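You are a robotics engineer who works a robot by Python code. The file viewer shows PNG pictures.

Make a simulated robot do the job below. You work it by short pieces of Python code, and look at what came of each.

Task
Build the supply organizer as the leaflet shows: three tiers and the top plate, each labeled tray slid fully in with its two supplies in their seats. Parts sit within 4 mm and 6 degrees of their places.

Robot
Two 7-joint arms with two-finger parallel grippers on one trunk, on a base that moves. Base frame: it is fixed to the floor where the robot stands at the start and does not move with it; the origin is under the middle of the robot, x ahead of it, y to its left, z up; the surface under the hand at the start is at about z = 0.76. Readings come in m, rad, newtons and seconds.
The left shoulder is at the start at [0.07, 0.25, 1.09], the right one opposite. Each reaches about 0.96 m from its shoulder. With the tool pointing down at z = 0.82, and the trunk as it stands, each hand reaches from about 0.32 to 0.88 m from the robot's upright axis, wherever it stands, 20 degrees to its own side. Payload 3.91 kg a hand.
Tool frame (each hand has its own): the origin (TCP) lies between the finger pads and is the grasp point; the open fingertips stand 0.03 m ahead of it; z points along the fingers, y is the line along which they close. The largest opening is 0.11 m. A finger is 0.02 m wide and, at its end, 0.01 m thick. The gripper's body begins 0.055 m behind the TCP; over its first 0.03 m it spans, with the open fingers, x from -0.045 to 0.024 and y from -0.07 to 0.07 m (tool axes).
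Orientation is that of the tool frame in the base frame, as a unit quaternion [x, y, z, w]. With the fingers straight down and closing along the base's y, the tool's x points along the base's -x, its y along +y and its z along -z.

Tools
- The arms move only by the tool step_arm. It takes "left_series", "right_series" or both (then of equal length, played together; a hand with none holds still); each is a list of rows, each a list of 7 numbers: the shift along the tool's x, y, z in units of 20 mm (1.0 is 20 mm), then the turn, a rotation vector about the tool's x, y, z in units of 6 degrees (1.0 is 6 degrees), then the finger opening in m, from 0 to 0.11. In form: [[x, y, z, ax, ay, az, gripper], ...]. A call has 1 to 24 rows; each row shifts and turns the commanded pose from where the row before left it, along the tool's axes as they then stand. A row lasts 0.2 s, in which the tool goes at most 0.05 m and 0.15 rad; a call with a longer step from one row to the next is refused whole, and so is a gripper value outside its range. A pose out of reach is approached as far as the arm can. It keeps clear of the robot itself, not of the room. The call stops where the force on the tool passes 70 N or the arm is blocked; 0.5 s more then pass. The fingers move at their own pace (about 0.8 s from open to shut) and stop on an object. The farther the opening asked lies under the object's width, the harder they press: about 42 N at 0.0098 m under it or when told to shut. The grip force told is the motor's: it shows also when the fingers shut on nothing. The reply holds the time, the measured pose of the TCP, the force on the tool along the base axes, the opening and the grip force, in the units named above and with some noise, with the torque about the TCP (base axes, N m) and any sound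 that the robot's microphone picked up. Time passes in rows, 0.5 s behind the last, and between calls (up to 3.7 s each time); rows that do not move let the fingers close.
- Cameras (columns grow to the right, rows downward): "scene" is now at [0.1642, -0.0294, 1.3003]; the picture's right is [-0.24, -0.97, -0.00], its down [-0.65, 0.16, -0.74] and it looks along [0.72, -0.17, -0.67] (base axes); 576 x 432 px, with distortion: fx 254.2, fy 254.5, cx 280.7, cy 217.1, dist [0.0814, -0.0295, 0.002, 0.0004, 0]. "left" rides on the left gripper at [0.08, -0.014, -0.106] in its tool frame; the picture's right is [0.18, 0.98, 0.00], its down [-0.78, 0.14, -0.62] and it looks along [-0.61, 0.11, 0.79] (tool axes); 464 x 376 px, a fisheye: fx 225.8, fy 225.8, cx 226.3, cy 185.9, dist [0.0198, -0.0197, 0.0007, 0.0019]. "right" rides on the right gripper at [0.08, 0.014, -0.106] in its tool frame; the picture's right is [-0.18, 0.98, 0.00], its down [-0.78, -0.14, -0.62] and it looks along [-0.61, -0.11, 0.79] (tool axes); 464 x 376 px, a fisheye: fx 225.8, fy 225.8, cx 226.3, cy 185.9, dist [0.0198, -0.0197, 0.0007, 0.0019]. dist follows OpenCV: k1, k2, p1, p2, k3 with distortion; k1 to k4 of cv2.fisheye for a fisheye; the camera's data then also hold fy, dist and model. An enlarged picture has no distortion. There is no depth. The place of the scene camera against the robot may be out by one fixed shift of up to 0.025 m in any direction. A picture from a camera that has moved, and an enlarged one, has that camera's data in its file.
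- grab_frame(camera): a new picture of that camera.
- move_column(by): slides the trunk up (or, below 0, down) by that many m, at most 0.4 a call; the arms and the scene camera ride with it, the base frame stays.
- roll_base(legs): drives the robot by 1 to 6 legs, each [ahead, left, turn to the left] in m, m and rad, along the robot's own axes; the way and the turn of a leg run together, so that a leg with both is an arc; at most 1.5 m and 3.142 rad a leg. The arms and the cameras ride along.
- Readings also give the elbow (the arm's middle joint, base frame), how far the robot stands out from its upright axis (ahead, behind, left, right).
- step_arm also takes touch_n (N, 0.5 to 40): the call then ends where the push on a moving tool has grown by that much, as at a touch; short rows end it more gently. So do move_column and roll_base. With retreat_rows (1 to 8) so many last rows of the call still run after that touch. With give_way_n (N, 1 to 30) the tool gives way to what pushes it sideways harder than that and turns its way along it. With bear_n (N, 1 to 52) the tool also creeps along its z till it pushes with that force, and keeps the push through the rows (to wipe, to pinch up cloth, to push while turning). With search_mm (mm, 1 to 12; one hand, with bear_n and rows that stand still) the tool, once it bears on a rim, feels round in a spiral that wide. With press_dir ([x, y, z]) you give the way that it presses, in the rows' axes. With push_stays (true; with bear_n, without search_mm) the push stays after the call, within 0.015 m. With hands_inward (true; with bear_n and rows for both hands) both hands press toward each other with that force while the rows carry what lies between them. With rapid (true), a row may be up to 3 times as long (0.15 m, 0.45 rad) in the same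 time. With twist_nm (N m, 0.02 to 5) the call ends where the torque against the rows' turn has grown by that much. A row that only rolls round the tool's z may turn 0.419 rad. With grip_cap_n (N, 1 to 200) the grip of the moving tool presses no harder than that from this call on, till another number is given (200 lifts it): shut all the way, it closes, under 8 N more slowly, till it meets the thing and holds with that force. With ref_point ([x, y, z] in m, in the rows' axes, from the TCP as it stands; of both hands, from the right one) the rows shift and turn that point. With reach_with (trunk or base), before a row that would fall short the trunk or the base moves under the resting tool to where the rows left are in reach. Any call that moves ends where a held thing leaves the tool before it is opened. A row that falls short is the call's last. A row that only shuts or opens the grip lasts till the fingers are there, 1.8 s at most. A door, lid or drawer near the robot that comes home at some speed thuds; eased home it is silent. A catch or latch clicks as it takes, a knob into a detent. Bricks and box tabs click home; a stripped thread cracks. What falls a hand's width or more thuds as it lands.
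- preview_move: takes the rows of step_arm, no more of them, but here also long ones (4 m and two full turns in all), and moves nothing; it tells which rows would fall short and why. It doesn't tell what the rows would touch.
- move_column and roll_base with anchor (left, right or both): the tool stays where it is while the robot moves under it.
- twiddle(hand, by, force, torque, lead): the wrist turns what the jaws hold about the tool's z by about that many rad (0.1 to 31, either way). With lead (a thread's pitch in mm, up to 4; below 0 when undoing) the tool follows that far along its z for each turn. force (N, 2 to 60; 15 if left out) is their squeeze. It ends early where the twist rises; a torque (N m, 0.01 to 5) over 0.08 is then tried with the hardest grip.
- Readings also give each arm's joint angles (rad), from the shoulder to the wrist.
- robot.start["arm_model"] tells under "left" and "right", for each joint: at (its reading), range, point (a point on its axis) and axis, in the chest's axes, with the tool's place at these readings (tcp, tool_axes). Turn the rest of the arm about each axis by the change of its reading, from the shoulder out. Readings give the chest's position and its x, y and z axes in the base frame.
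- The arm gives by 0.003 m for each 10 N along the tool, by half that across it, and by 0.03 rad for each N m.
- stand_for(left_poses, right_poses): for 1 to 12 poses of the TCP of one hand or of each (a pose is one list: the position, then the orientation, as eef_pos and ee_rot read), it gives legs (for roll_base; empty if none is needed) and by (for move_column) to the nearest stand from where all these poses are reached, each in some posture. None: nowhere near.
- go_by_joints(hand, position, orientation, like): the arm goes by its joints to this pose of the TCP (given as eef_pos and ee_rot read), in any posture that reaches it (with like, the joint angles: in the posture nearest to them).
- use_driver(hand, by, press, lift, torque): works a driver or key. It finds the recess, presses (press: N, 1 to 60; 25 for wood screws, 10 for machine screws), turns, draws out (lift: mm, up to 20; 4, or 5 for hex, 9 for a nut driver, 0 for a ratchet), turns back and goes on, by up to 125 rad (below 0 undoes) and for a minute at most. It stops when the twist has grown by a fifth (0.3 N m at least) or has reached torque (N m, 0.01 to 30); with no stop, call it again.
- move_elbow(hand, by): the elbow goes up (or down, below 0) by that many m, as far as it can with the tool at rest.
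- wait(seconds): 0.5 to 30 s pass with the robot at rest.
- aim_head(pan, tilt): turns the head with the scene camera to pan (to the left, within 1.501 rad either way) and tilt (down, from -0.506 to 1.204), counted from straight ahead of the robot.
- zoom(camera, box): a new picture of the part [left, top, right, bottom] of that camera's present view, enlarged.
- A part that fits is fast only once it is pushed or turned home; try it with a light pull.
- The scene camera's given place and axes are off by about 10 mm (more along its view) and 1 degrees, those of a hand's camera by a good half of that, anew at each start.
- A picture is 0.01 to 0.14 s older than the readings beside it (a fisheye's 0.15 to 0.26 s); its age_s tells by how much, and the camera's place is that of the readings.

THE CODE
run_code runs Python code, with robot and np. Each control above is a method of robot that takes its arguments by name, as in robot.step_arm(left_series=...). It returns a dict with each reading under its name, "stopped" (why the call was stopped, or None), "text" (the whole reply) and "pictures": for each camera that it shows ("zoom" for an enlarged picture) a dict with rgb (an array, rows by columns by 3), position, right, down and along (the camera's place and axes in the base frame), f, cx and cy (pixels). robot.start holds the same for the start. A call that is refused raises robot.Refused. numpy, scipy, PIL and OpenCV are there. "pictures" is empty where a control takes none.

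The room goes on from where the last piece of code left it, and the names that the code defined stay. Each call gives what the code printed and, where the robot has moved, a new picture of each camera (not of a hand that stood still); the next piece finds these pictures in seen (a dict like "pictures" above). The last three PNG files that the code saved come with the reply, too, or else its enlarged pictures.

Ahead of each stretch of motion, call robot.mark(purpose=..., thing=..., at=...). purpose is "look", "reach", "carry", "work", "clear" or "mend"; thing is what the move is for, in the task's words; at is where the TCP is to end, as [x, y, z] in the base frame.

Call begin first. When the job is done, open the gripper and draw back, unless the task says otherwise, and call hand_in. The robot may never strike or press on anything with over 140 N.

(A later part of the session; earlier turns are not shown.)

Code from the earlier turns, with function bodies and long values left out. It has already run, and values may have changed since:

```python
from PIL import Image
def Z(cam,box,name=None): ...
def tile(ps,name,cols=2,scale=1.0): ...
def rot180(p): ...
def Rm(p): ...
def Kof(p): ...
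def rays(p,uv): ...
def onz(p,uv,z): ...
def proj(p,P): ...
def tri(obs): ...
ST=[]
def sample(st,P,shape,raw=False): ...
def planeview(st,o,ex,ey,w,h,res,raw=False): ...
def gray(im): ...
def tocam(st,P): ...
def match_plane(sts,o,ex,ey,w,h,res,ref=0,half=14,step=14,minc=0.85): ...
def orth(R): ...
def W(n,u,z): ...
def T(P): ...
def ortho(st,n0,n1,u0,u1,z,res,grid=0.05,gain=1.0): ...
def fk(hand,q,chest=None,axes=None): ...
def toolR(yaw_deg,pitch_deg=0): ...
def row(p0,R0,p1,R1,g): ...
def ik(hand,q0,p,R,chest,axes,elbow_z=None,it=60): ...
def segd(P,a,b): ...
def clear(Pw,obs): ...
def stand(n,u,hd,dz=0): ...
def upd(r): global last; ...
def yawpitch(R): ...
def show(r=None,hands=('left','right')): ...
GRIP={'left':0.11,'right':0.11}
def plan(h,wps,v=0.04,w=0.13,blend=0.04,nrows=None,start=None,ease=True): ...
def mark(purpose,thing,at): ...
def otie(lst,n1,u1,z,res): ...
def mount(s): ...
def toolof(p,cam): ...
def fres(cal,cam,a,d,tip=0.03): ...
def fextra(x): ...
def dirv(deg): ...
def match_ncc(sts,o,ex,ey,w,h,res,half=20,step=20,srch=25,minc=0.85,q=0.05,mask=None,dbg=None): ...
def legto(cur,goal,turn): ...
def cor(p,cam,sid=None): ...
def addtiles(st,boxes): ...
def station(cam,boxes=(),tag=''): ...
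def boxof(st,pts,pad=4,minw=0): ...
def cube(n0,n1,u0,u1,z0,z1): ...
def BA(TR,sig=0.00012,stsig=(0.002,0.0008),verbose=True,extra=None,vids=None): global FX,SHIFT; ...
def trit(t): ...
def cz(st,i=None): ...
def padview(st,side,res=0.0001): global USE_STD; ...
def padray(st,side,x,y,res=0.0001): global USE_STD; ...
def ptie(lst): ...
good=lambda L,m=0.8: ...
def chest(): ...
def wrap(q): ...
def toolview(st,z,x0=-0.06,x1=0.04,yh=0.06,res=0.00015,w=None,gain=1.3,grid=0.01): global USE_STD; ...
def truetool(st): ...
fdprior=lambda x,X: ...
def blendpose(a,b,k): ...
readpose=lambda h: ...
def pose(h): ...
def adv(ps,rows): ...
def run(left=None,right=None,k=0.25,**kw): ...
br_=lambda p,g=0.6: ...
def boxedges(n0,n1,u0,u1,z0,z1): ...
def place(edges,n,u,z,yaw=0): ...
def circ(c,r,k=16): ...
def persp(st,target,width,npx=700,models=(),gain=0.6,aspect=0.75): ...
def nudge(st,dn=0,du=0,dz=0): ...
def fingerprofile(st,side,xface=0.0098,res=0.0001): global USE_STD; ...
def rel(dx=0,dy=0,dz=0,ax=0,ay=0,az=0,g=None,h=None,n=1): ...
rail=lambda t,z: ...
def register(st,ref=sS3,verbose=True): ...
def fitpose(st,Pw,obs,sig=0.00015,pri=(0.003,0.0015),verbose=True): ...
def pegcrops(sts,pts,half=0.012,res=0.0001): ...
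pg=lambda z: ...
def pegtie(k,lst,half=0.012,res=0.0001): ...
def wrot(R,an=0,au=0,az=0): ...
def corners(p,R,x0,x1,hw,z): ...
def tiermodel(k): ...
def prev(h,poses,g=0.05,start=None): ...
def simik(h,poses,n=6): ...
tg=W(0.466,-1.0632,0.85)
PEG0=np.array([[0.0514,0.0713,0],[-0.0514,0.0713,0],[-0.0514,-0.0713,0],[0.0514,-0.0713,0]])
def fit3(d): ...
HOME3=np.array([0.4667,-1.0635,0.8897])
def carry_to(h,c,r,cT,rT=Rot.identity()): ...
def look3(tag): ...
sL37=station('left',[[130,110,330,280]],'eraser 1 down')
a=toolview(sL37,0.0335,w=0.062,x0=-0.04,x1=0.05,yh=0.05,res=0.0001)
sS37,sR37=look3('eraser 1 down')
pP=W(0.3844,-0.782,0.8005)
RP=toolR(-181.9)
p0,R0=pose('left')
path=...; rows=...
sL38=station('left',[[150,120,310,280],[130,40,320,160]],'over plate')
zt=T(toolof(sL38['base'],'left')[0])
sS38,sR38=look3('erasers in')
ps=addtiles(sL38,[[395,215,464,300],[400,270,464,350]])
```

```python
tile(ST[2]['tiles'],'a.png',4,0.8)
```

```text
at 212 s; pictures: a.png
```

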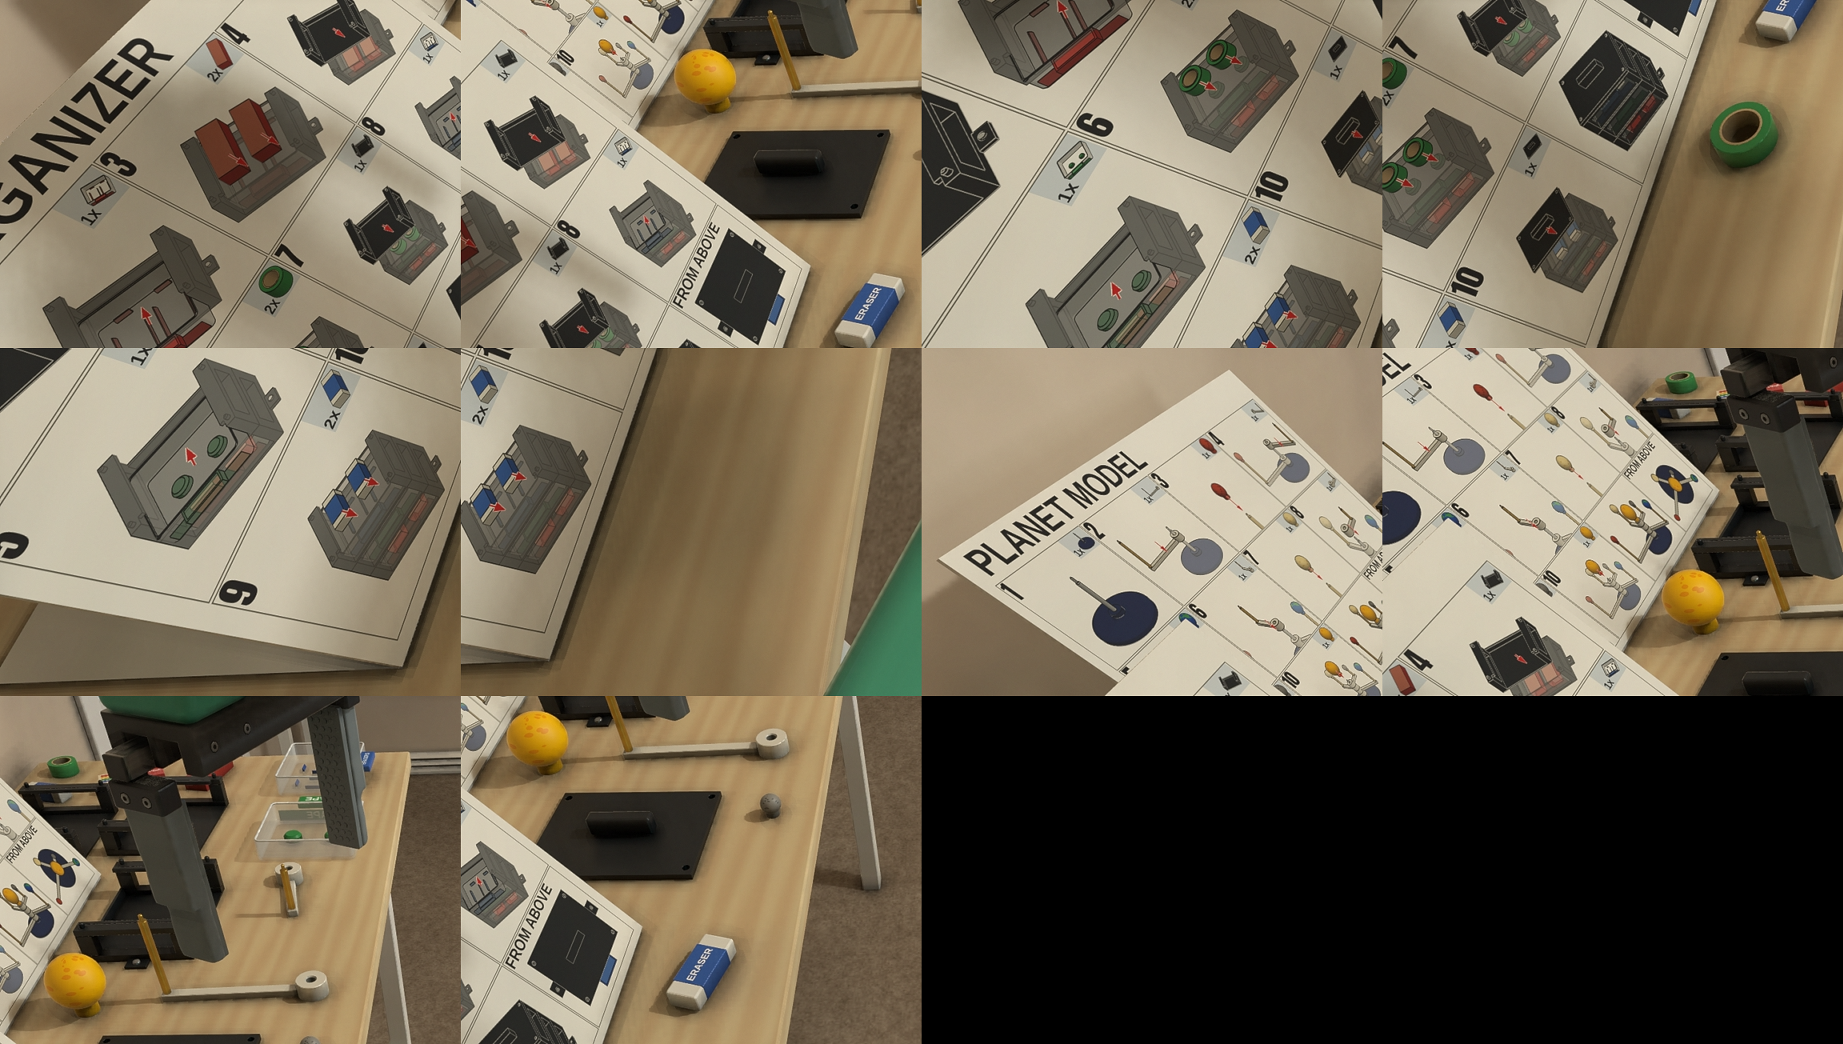

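```python
r=run(left=rel(dx=-0.0023,dy=-0.0058,dz=0.015,g=0.036)+rel(dz=0.0115,g=0.028),touch_n=5)
if not r['stopped']:
    r=run(left=rel(g=0.0))
sL39=station('left',[[150,120,310,280],[120,20,220,120],[240,40,340,140]],'plate grasped'); sL39['w']=0.015
zt=T(toolof(sL39['base'],'left')[0]); print(zt)
Image.fromarray(toolview(sL39,zt[2]-0.7665,w=0.015,x0=-0.085,x1=0.085,yh=0.07,res=0.00013,gain=1.8)).save('a.png')
```

```text
t 213.6 stopped None base [0.4227, -0.9765, 0.449] chest z 1.0941
  left T [ 0.3833 -0.787   0.8   ] yaw 178.29 z [ 0.003 -0.005 -1.   ] F [-0.6 -0.3  0.7] M [ 0.04  0.   -0.03] w 0.028 gf 0.1 elb [ 0.208 -0.46   1.04 ] q [ 1.28  1.12 -1.56  2.23 -1.82  1.45 -2.05]
  > left joints allow a turn about the tool's z of: [0.873, -5.061]
  read-cmd mm [-2.7  0.7 -1.7] mrad [-3.5 -1.7  2.9]
t 214.2 stopped None base [0.4227, -0.9765, 0.449] chest z 1.0941
  left T [ 0.385  -0.7865  0.8012] yaw 178.29 z [ 0.003 -0.005 -1.   ] F [ 0.4  0.3 -0.4] M [-0.04 -0.04  0.02] w 0.0131 gf 42.4 elb [ 0.208 -0.46   1.04 ] q [ 1.29  1.12 -1.56  2.22 -1.82  1.45 -2.05]
  > left joints allow a turn about the tool's z of: [0.873, -5.061]
  read-cmd mm [-0.3  1.  -0. ] mrad [-2.6 -1.3  2.2]
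[ 0.3855 -0.7857  0.8013]
at 214 s; pictures: scene, left, a.png
```

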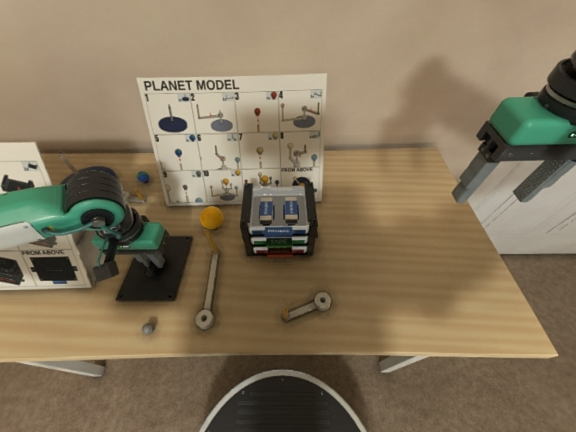

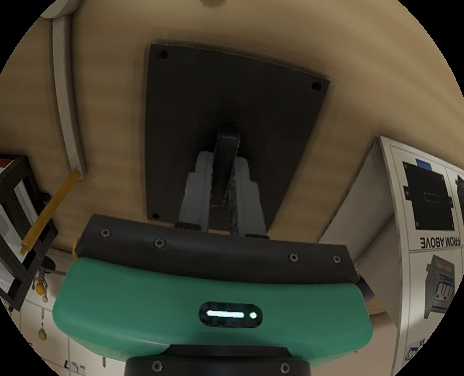

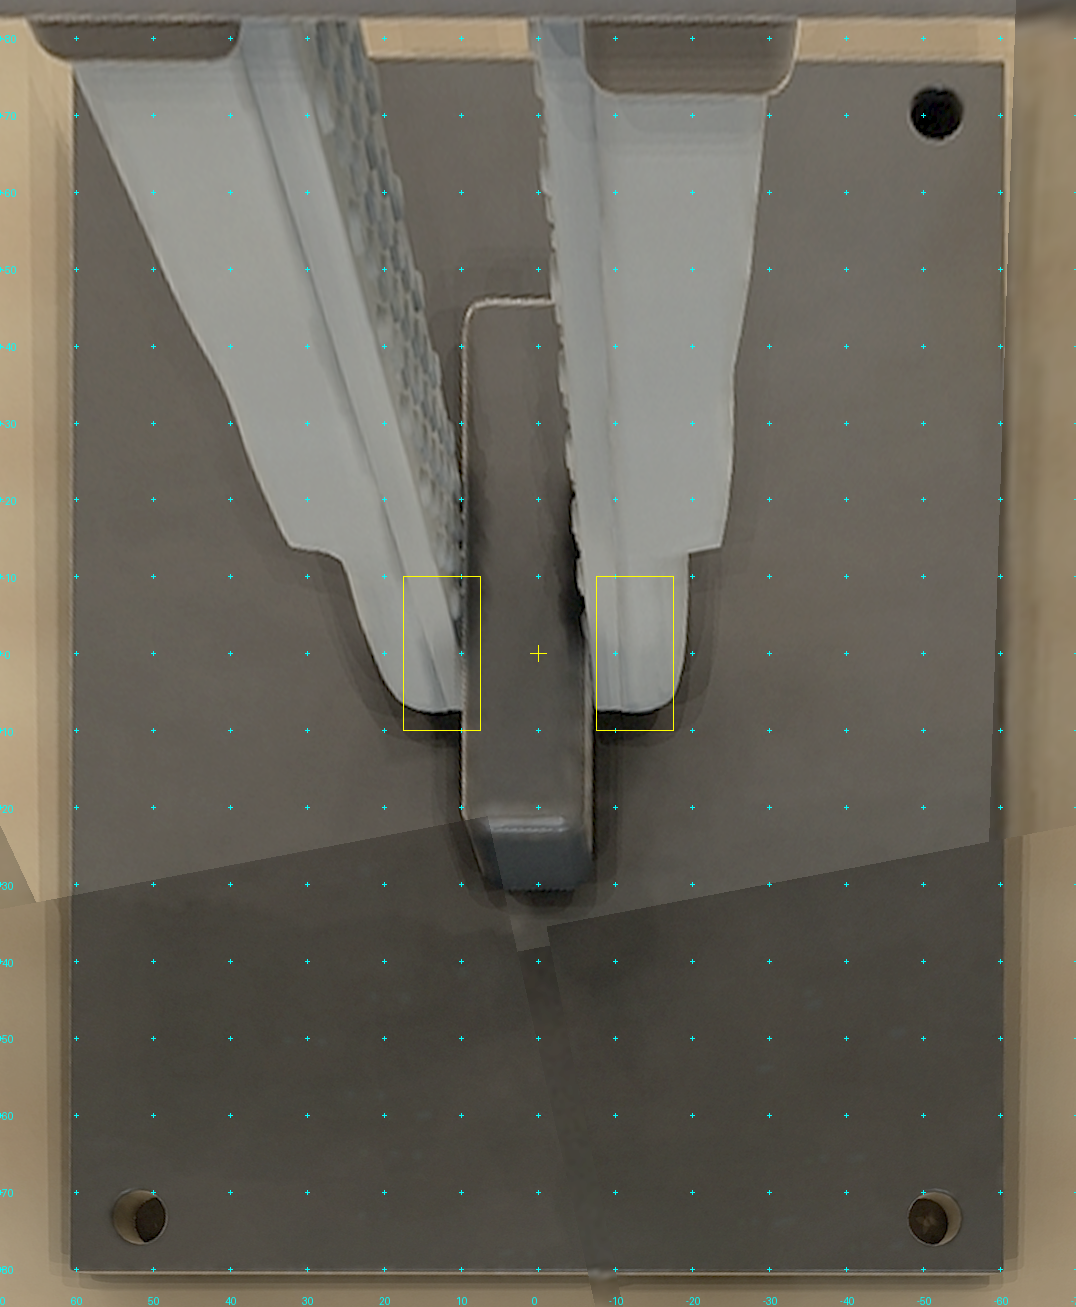

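```python
p0,R0=pose('left')
pT=W(0.4677,-1.0645,0.922); RT=toolR(-89.9)
mark('carry','top plate',pT)
rows,path=plan('left',[(p0+W(0,-0.004,0.125),toolR(-178),0.0),(W(0.415,-0.87,0.968),toolR(-148),0.0),(pT+np.array([0,0,0.046]),RT,0.0),(pT+np.array([0,0,0.016]),RT,0.0)],blend=0.04,v=0.038,w=0.125)
print(len(rows)); print(np.array([T(p) for p,_ in path]).round(3))
r=run(left=rows)
sL40=station('left',[[150,120,310,280],[120,20,220,120],[240,40,340,140],[120,160,200,240]],'plate hover'); sL40['w']=0.015
zt=T(toolof(sL40['base'],'left')[0]); print(zt)
sS40=station('scene',[[160,120,250,210],[230,65,310,135],[140,70,240,140],[228,160,285,225],[275,160,335,225],[228,195,285,255],[275,195,335,255]],'plate hover'); register(sS40)
sR40=station('right',[[320,150,464,290],[326,78,397,147],[385,78,456,147],[326,135,397,199],[385,135,456,199]],'plate hover'); sR40['w']=0.07; register(sR40)
PTS=[tuple(HOME3+[0,0,0.0155]+p) for p in PEG0]
tile(pegcrops([sS40,sL40,sR40],PTS),'a.png',4,1.35)
tile([persp(sS40,tg+[0,0,0.03],0.22,950,gain=0.6),persp(sR40,tg+[0,0,0.03],0.24,950,gain=0.55)],'b.png',2)
```

```text
18
[[ 0.385 -0.788  0.822]
 [ 0.385 -0.789  0.859]
 [ 0.385 -0.791  0.894]
 [ 0.388 -0.797  0.917]
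 [ 0.393 -0.812  0.936]
 [ 0.401 -0.832  0.948]
 [ 0.408 -0.852  0.957]
 [ 0.415 -0.872  0.964]
 [ 0.421 -0.893  0.967]
 [ 0.427 -0.916  0.968]
 [ 0.434 -0.94   0.968]
 [ 0.44  -0.963  0.968]
 [ 0.447 -0.987  0.968]
 [ 0.453 -1.01   0.968]
 [ 0.46  -1.038  0.968]
 [ 0.466 -1.06   0.962]
 [ 0.468 -1.065  0.951]
 [ 0.468 -1.065  0.938]]
t 218.8 stopped None base [0.4227, -0.9765, 0.449] chest z 1.0959
  left T [ 0.4688 -1.0648  0.9368] yaw -89.80 z [ 0.003  0.002 -1.   ] F [ 0.6  0.  -1. ] M [ 0.03 -0.01  0.  ] w 0.0131 gf 41.8 elb [ 0.403 -0.699  1.102] q [ 1.58  0.34 -1.5   1.8  -1.55  1.64 -0.11]
  > left joints allow a turn about the tool's z of: [2.793, -3.142]
  read-cmd mm [ 1.1 -0.3 -1.2] mrad [ 2.1 -3.4  1.8]
[ 0.4685 -1.0642  0.9381]
station 121 sift 166 ncc 85
st 121 n 85 corr [-0.6 -0.5 -0.   0.6 -0.4 -0.3] med mrad 0.07982346258731446
station 122 sift 148 ncc 71
st 122 n 71 corr [-2.7 -1.1 -1.9 -4.   2.6  1.6] med mrad 0.13330254800647653
at 219 s; pictures: scene, left, a.png, b.png
```

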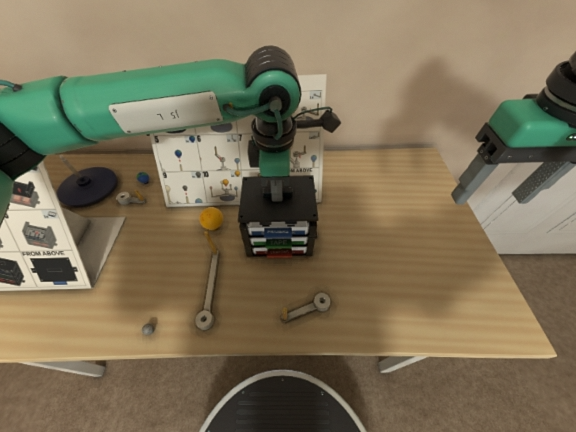

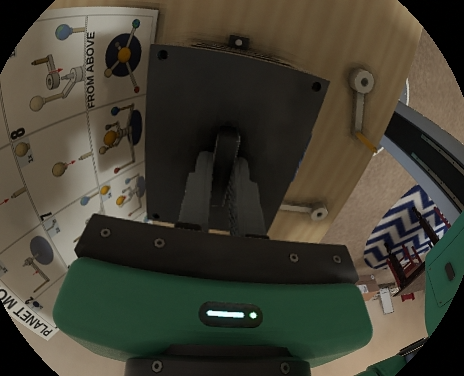

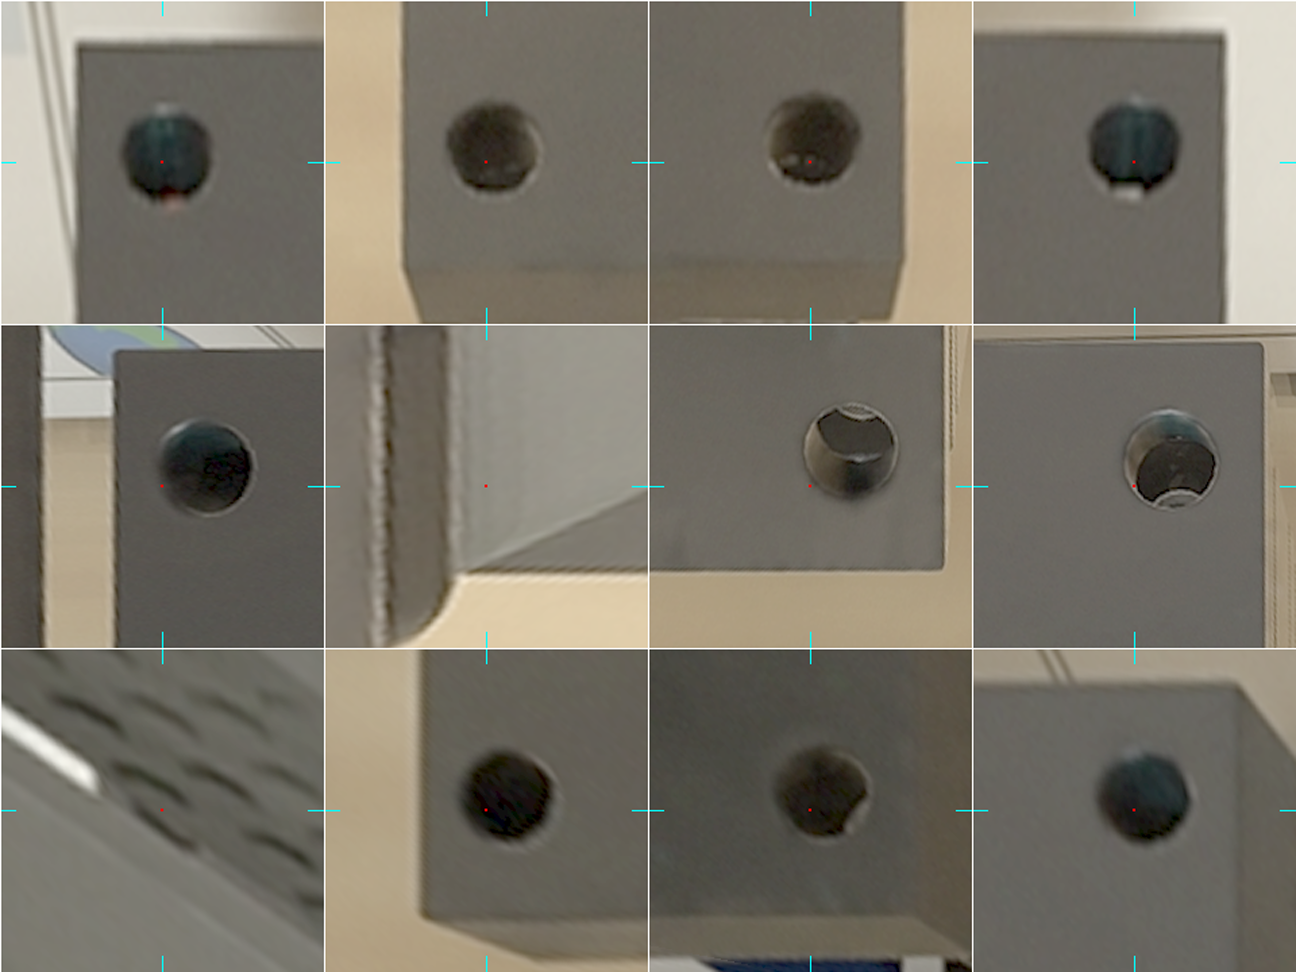

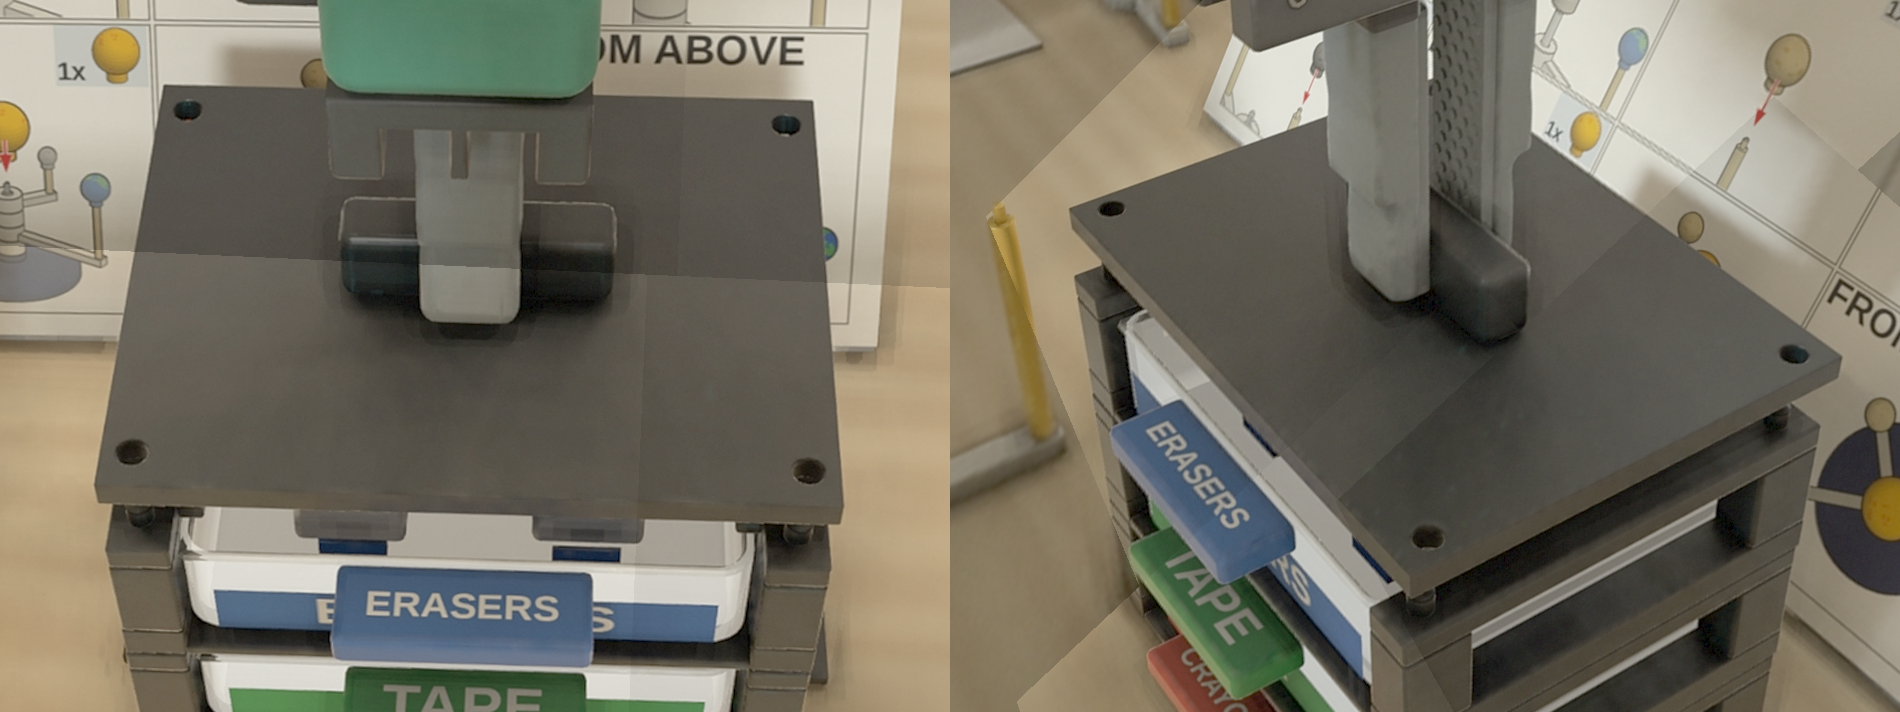

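```python
p0,R0=pose('left')
a=p0+W(-0.0016,0.0004,-0.006); b=a+W(0,0,-0.013)
rows=[row(p0,R0,a,R0,0.0),row(a,R0,(a+b)/2,R0,0.0),row((a+b)/2,R0,b,R0,0.0)]
r=run(left=rows,touch_n=8)
def look4(tag):
    sS=station('scene',[[160,120,250,210],[230,65,310,135],[140,70,240,140],[228,160,285,225],[275,160,335,225],[228,205,285,265],[275,205,335,265]],tag); register(sS)
    sR=station('right',[[320,150,464,290],[326,78,397,147],[385,78,456,147],[326,135,397,199],[385,135,456,199]],tag); sR['w']=0.07; register(sR)
    return sS,sR
sS41,sR41=look4('plate down')
sL41=station('left',[[120,20,220,120],[240,40,340,140],[120,160,200,240]],'plate down'); sL41['w']=0.015
PTS=[tuple(HOME3+p) for p in PEG0]
tile(pegcrops([sS41,sL41,sR41],PTS),'a.png',4,1.35)
tile([persp(sS41,tg+[0,0,0.01],0.22,950,gain=0.6),persp(sR41,tg+[0,0,0.01],0.24,950,gain=0.55)],'b.png',2)
```

```text
t 220.4 stopped stopped in row 3 (left hand): the force on the tool changed by as much as was asked; the commanded pose now lies on the row's line, as far along as the tool got base [0.4227, -0.9765, 0.449] chest z 1.0958
  left T [ 0.4656 -1.0641  0.9243] yaw -89.80 z [ 0.003  0.002 -1.   ] F [ 0.6 -0.8  0.1] M [0.   0.03 0.  ] w 0.0131 gf 41.8 elb [ 0.401 -0.698  1.094] q [ 1.56  0.34 -1.51  1.8  -1.57  1.63 -0.1 ]
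  > left joints allow a turn about the tool's z of: [2.793, -3.142]
  > stopped in row 3 (left hand): the force on the tool changed by as much as was asked; the commanded pose now lies on the row's line, as far along as the tool got
  read-cmd mm [-0.7  0.1  5.6] mrad [ 1.6 -2.5  1.3]
station 123 sift 192 ncc 91
st 123 n 91 corr [-0.5 -0.7 -0.1  0.6 -0.5 -0.5] med mrad 0.08170196998393285
station 124 sift 158 ncc 94
st 124 n 94 corr [-2.7 -0.5 -2.2 -3.8  2.6  1.2] med mrad 0.15339172858465636
at 220 s; pictures: scene, left, a.png, b.png
```

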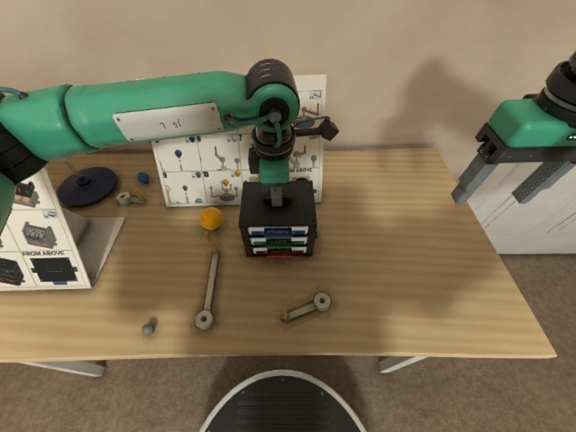

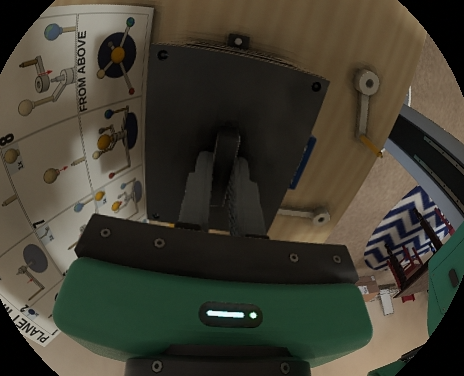

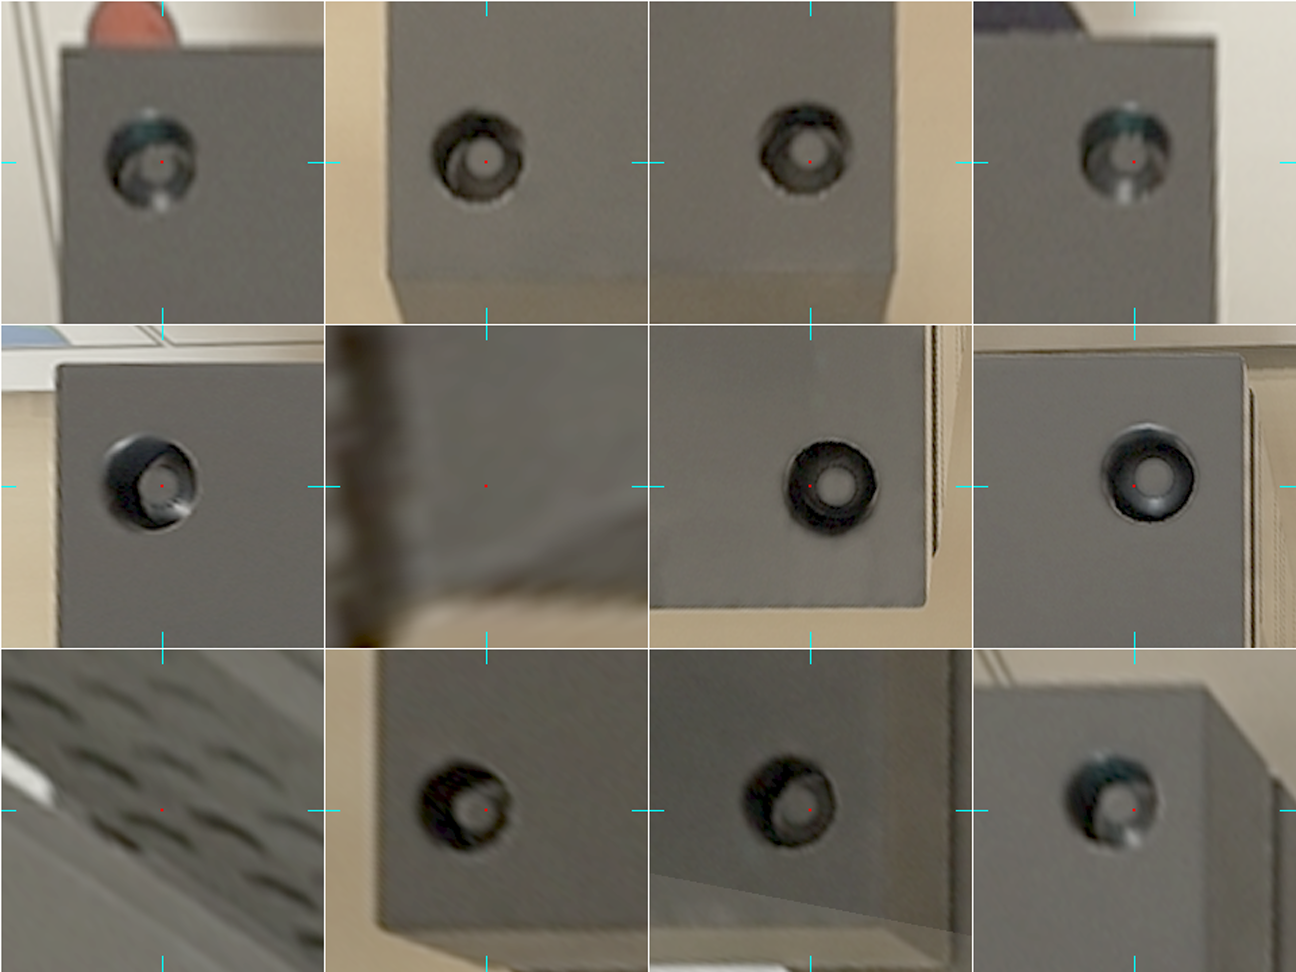

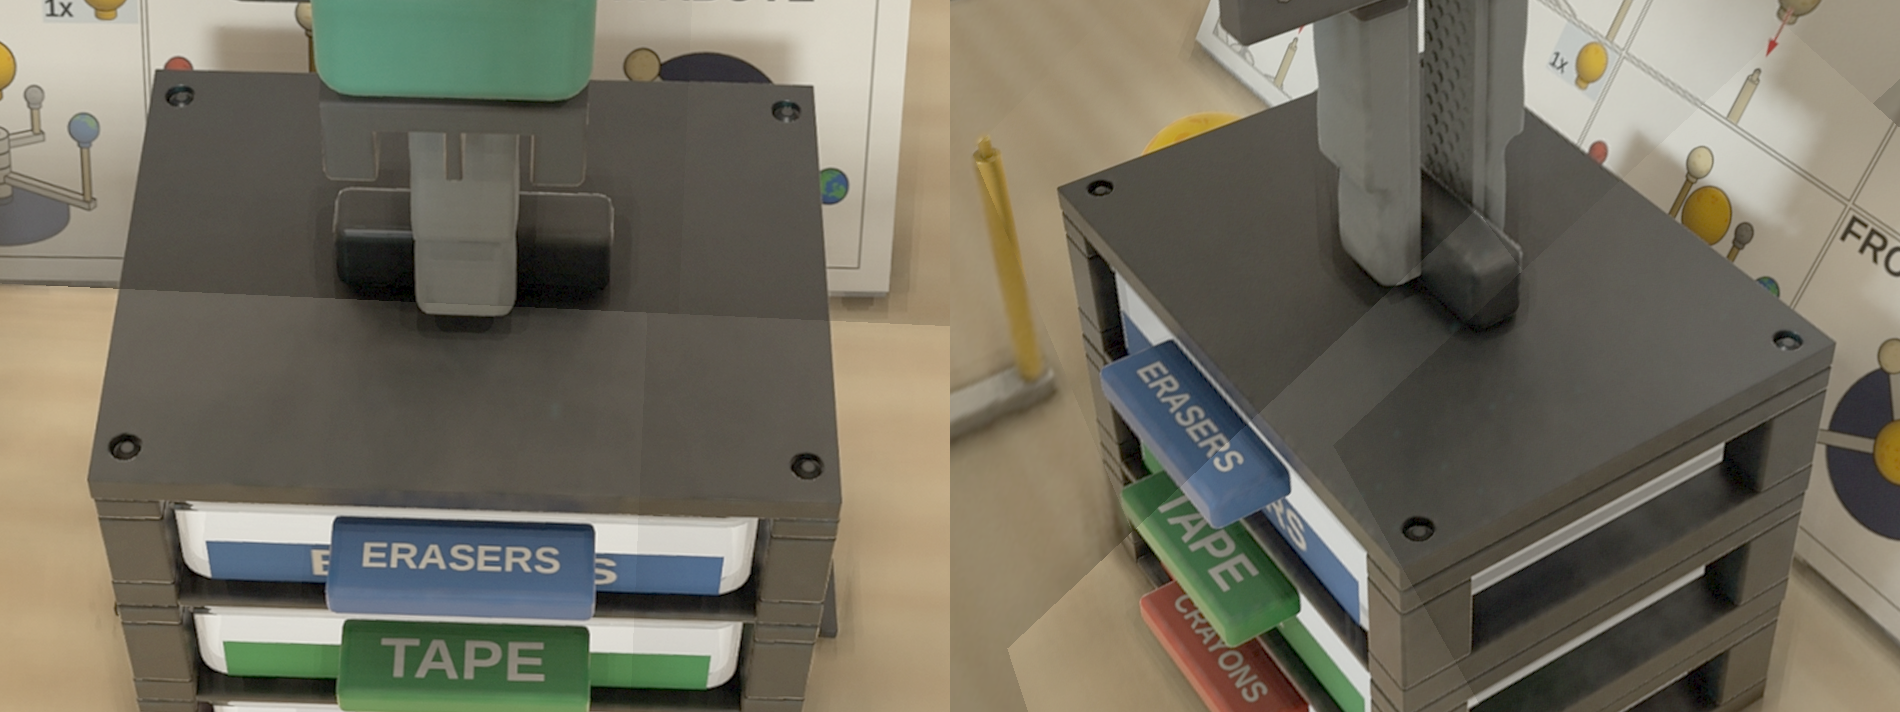

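```python
zs=[0.8773-2*0.0413,0.8773-0.0413,0.8773]
addtiles(sS41,[boxof(sS41,cube(0.385,0.415,-1.10,-1.025,0.78,0.88))])
addtiles(sR41,[boxof(sR41,cube(0.385,0.415,-1.10,-1.025,0.78,0.88))])
PTS=[(0.391,u,z) for z in zs for u in(-1.036,-1.091)]
tile(pegcrops([sS41,sR41],PTS),'a.png',6,1.35)
tile([persp(sS41,W(0.40,-1.063,0.83),0.2,950,gain=0.6),persp(sR41,W(0.43,-1.09,0.83),0.24,950,gain=0.55)],'b.png',2)
```

```text
at 220 s; pictures: a.png, b.png
```

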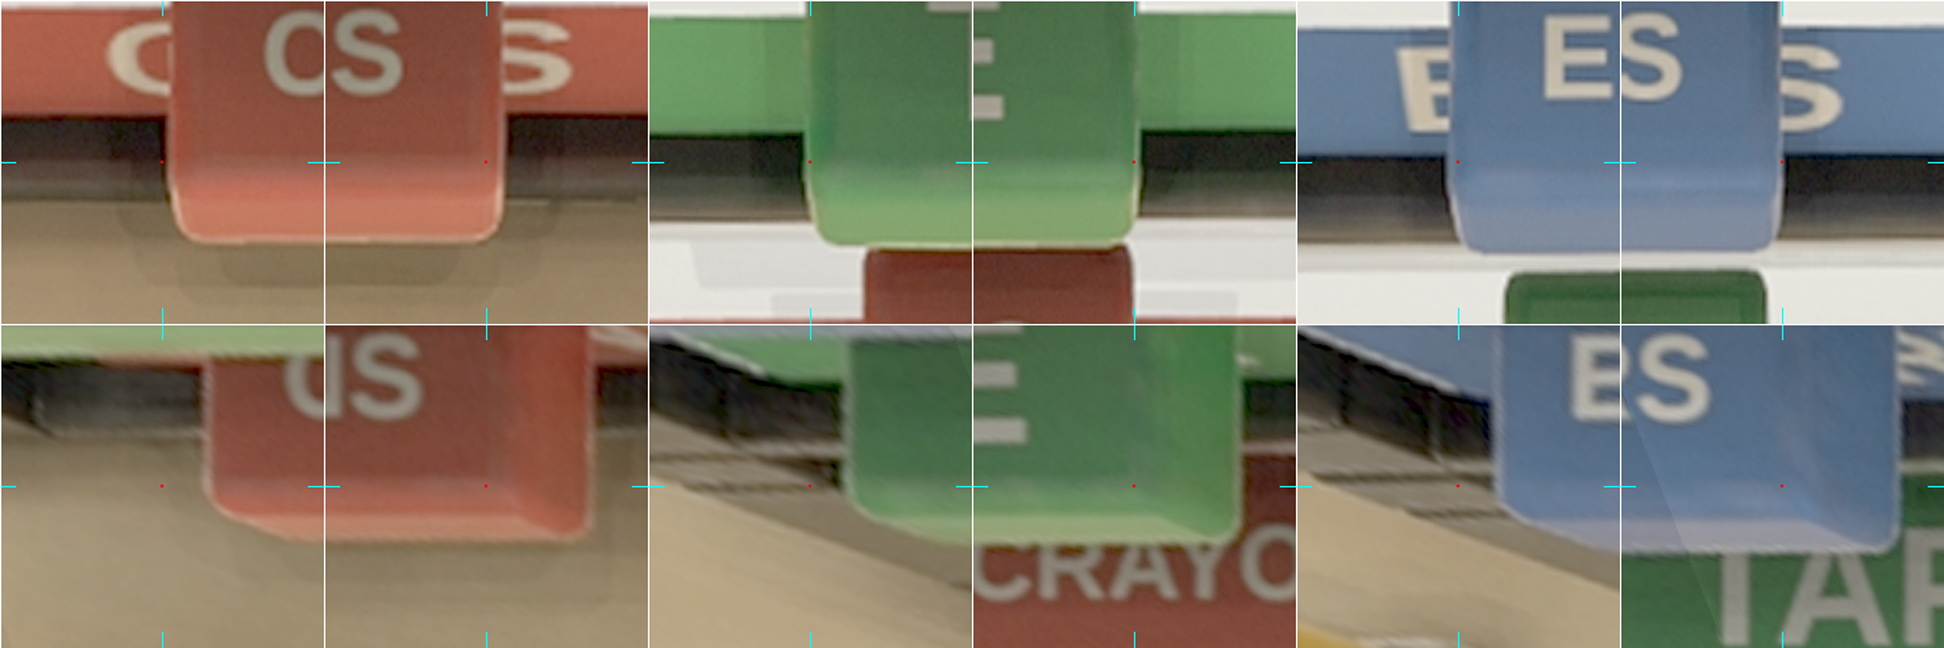

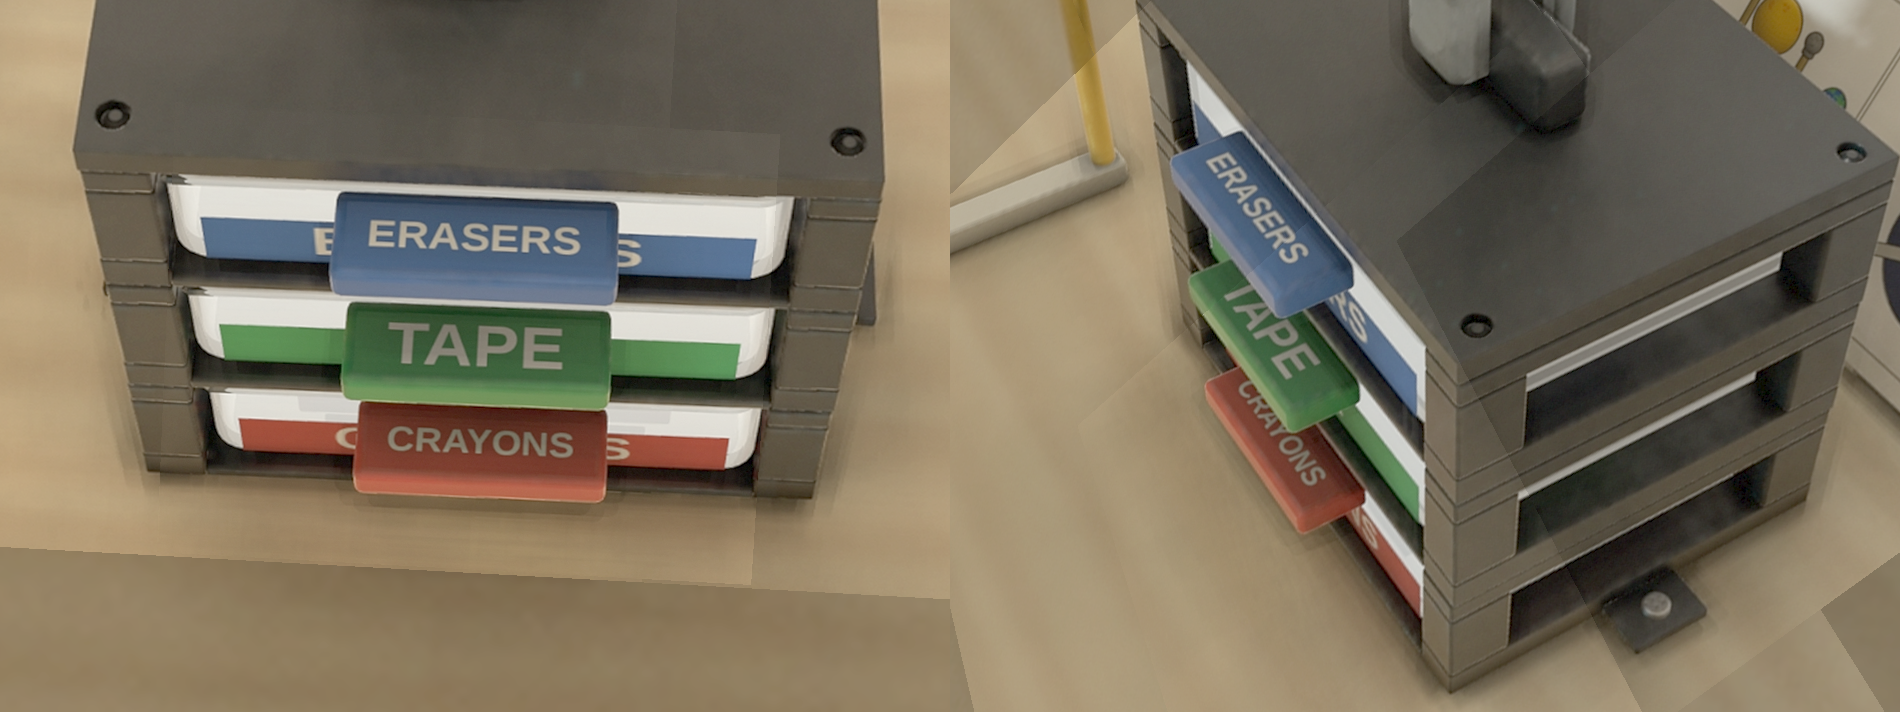

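```python
p0,R0=pose('left')
pK=W(0.39,-0.90,1.03)
mark('clear','top plate',pK)
GRIP['left']=0.03
rows,path=plan('left',[(p0+np.array([0,0,0.075]),R0,0.05),(pK,R0,0.07)],blend=0.025)
print(np.array([T(p) for p,_ in path]).round(3))
r=run(left=rel(g=0.03,n=2)+rows)
sS42,sR42=look4('final')
addtiles(sS42,[boxof(sS42,cube(0.385,0.415,-1.10,-1.025,0.78,0.88))])
PTS=[tuple(HOME3+p) for p in PEG0]
tile(pegcrops([sS42,sR42],PTS),'a.png',4,1.35)
tile([persp(sS42,W(0.44,-1.063,0.85),0.25,950,gain=0.6),persp(sR42,W(0.45,-1.07,0.84),0.28,950,gain=0.55)],'b.png',2)
addtiles(sS42,[[100,190,240,345],[240,260,360,345],[40,140,180,240]])
Image.fromarray(ortho(sS42,0.19,0.78,-1.35,-0.5,0.765,0.0006)).save('c.png')
```

```text
[[ 0.466 -1.064  0.943]
 [ 0.466 -1.064  0.977]
 [ 0.46  -1.052  1.   ]
 [ 0.447 -1.024  1.007]
 [ 0.433 -0.994  1.012]
 [ 0.419 -0.963  1.018]
 [ 0.405 -0.933  1.024]
 [ 0.395 -0.911  1.028]
 [ 0.39  -0.9    1.03 ]]
t 223.3 stopped None base [0.4227, -0.9765, 0.449] chest z 1.0948
  left T [ 0.3931 -0.8996  1.0299] yaw -89.80 z [ 0.002  0.001 -1.   ] F [-0.5 -0.5 -0.4] M [ 0.04 -0.01  0.  ] w 0.0688 gf 0.1 elb [ 0.315 -0.546  1.137] q [ 1.7   0.78 -1.34  2.16 -1.32  1.78 -0.15]
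  > left joints allow a turn about the tool's z of: [2.793, -3.142]
  read-cmd mm [ 3.1  0.4 -0.1] mrad [-1.1  1.7  0. ]
station 126 sift 303 ncc 159
st 126 n 159 corr [-0.8 -0.8 -0.4  0.1 -0.2 -0.2] med mrad 0.08593377198474167
station 127 sift 248 ncc 150
st 127 n 150 corr [-2.9 -0.4 -3.4 -3.4  2.2  1.7] med mrad 0.1633281019686101
at 223 s; pictures: scene, left, a.png, b.png, c.png
```

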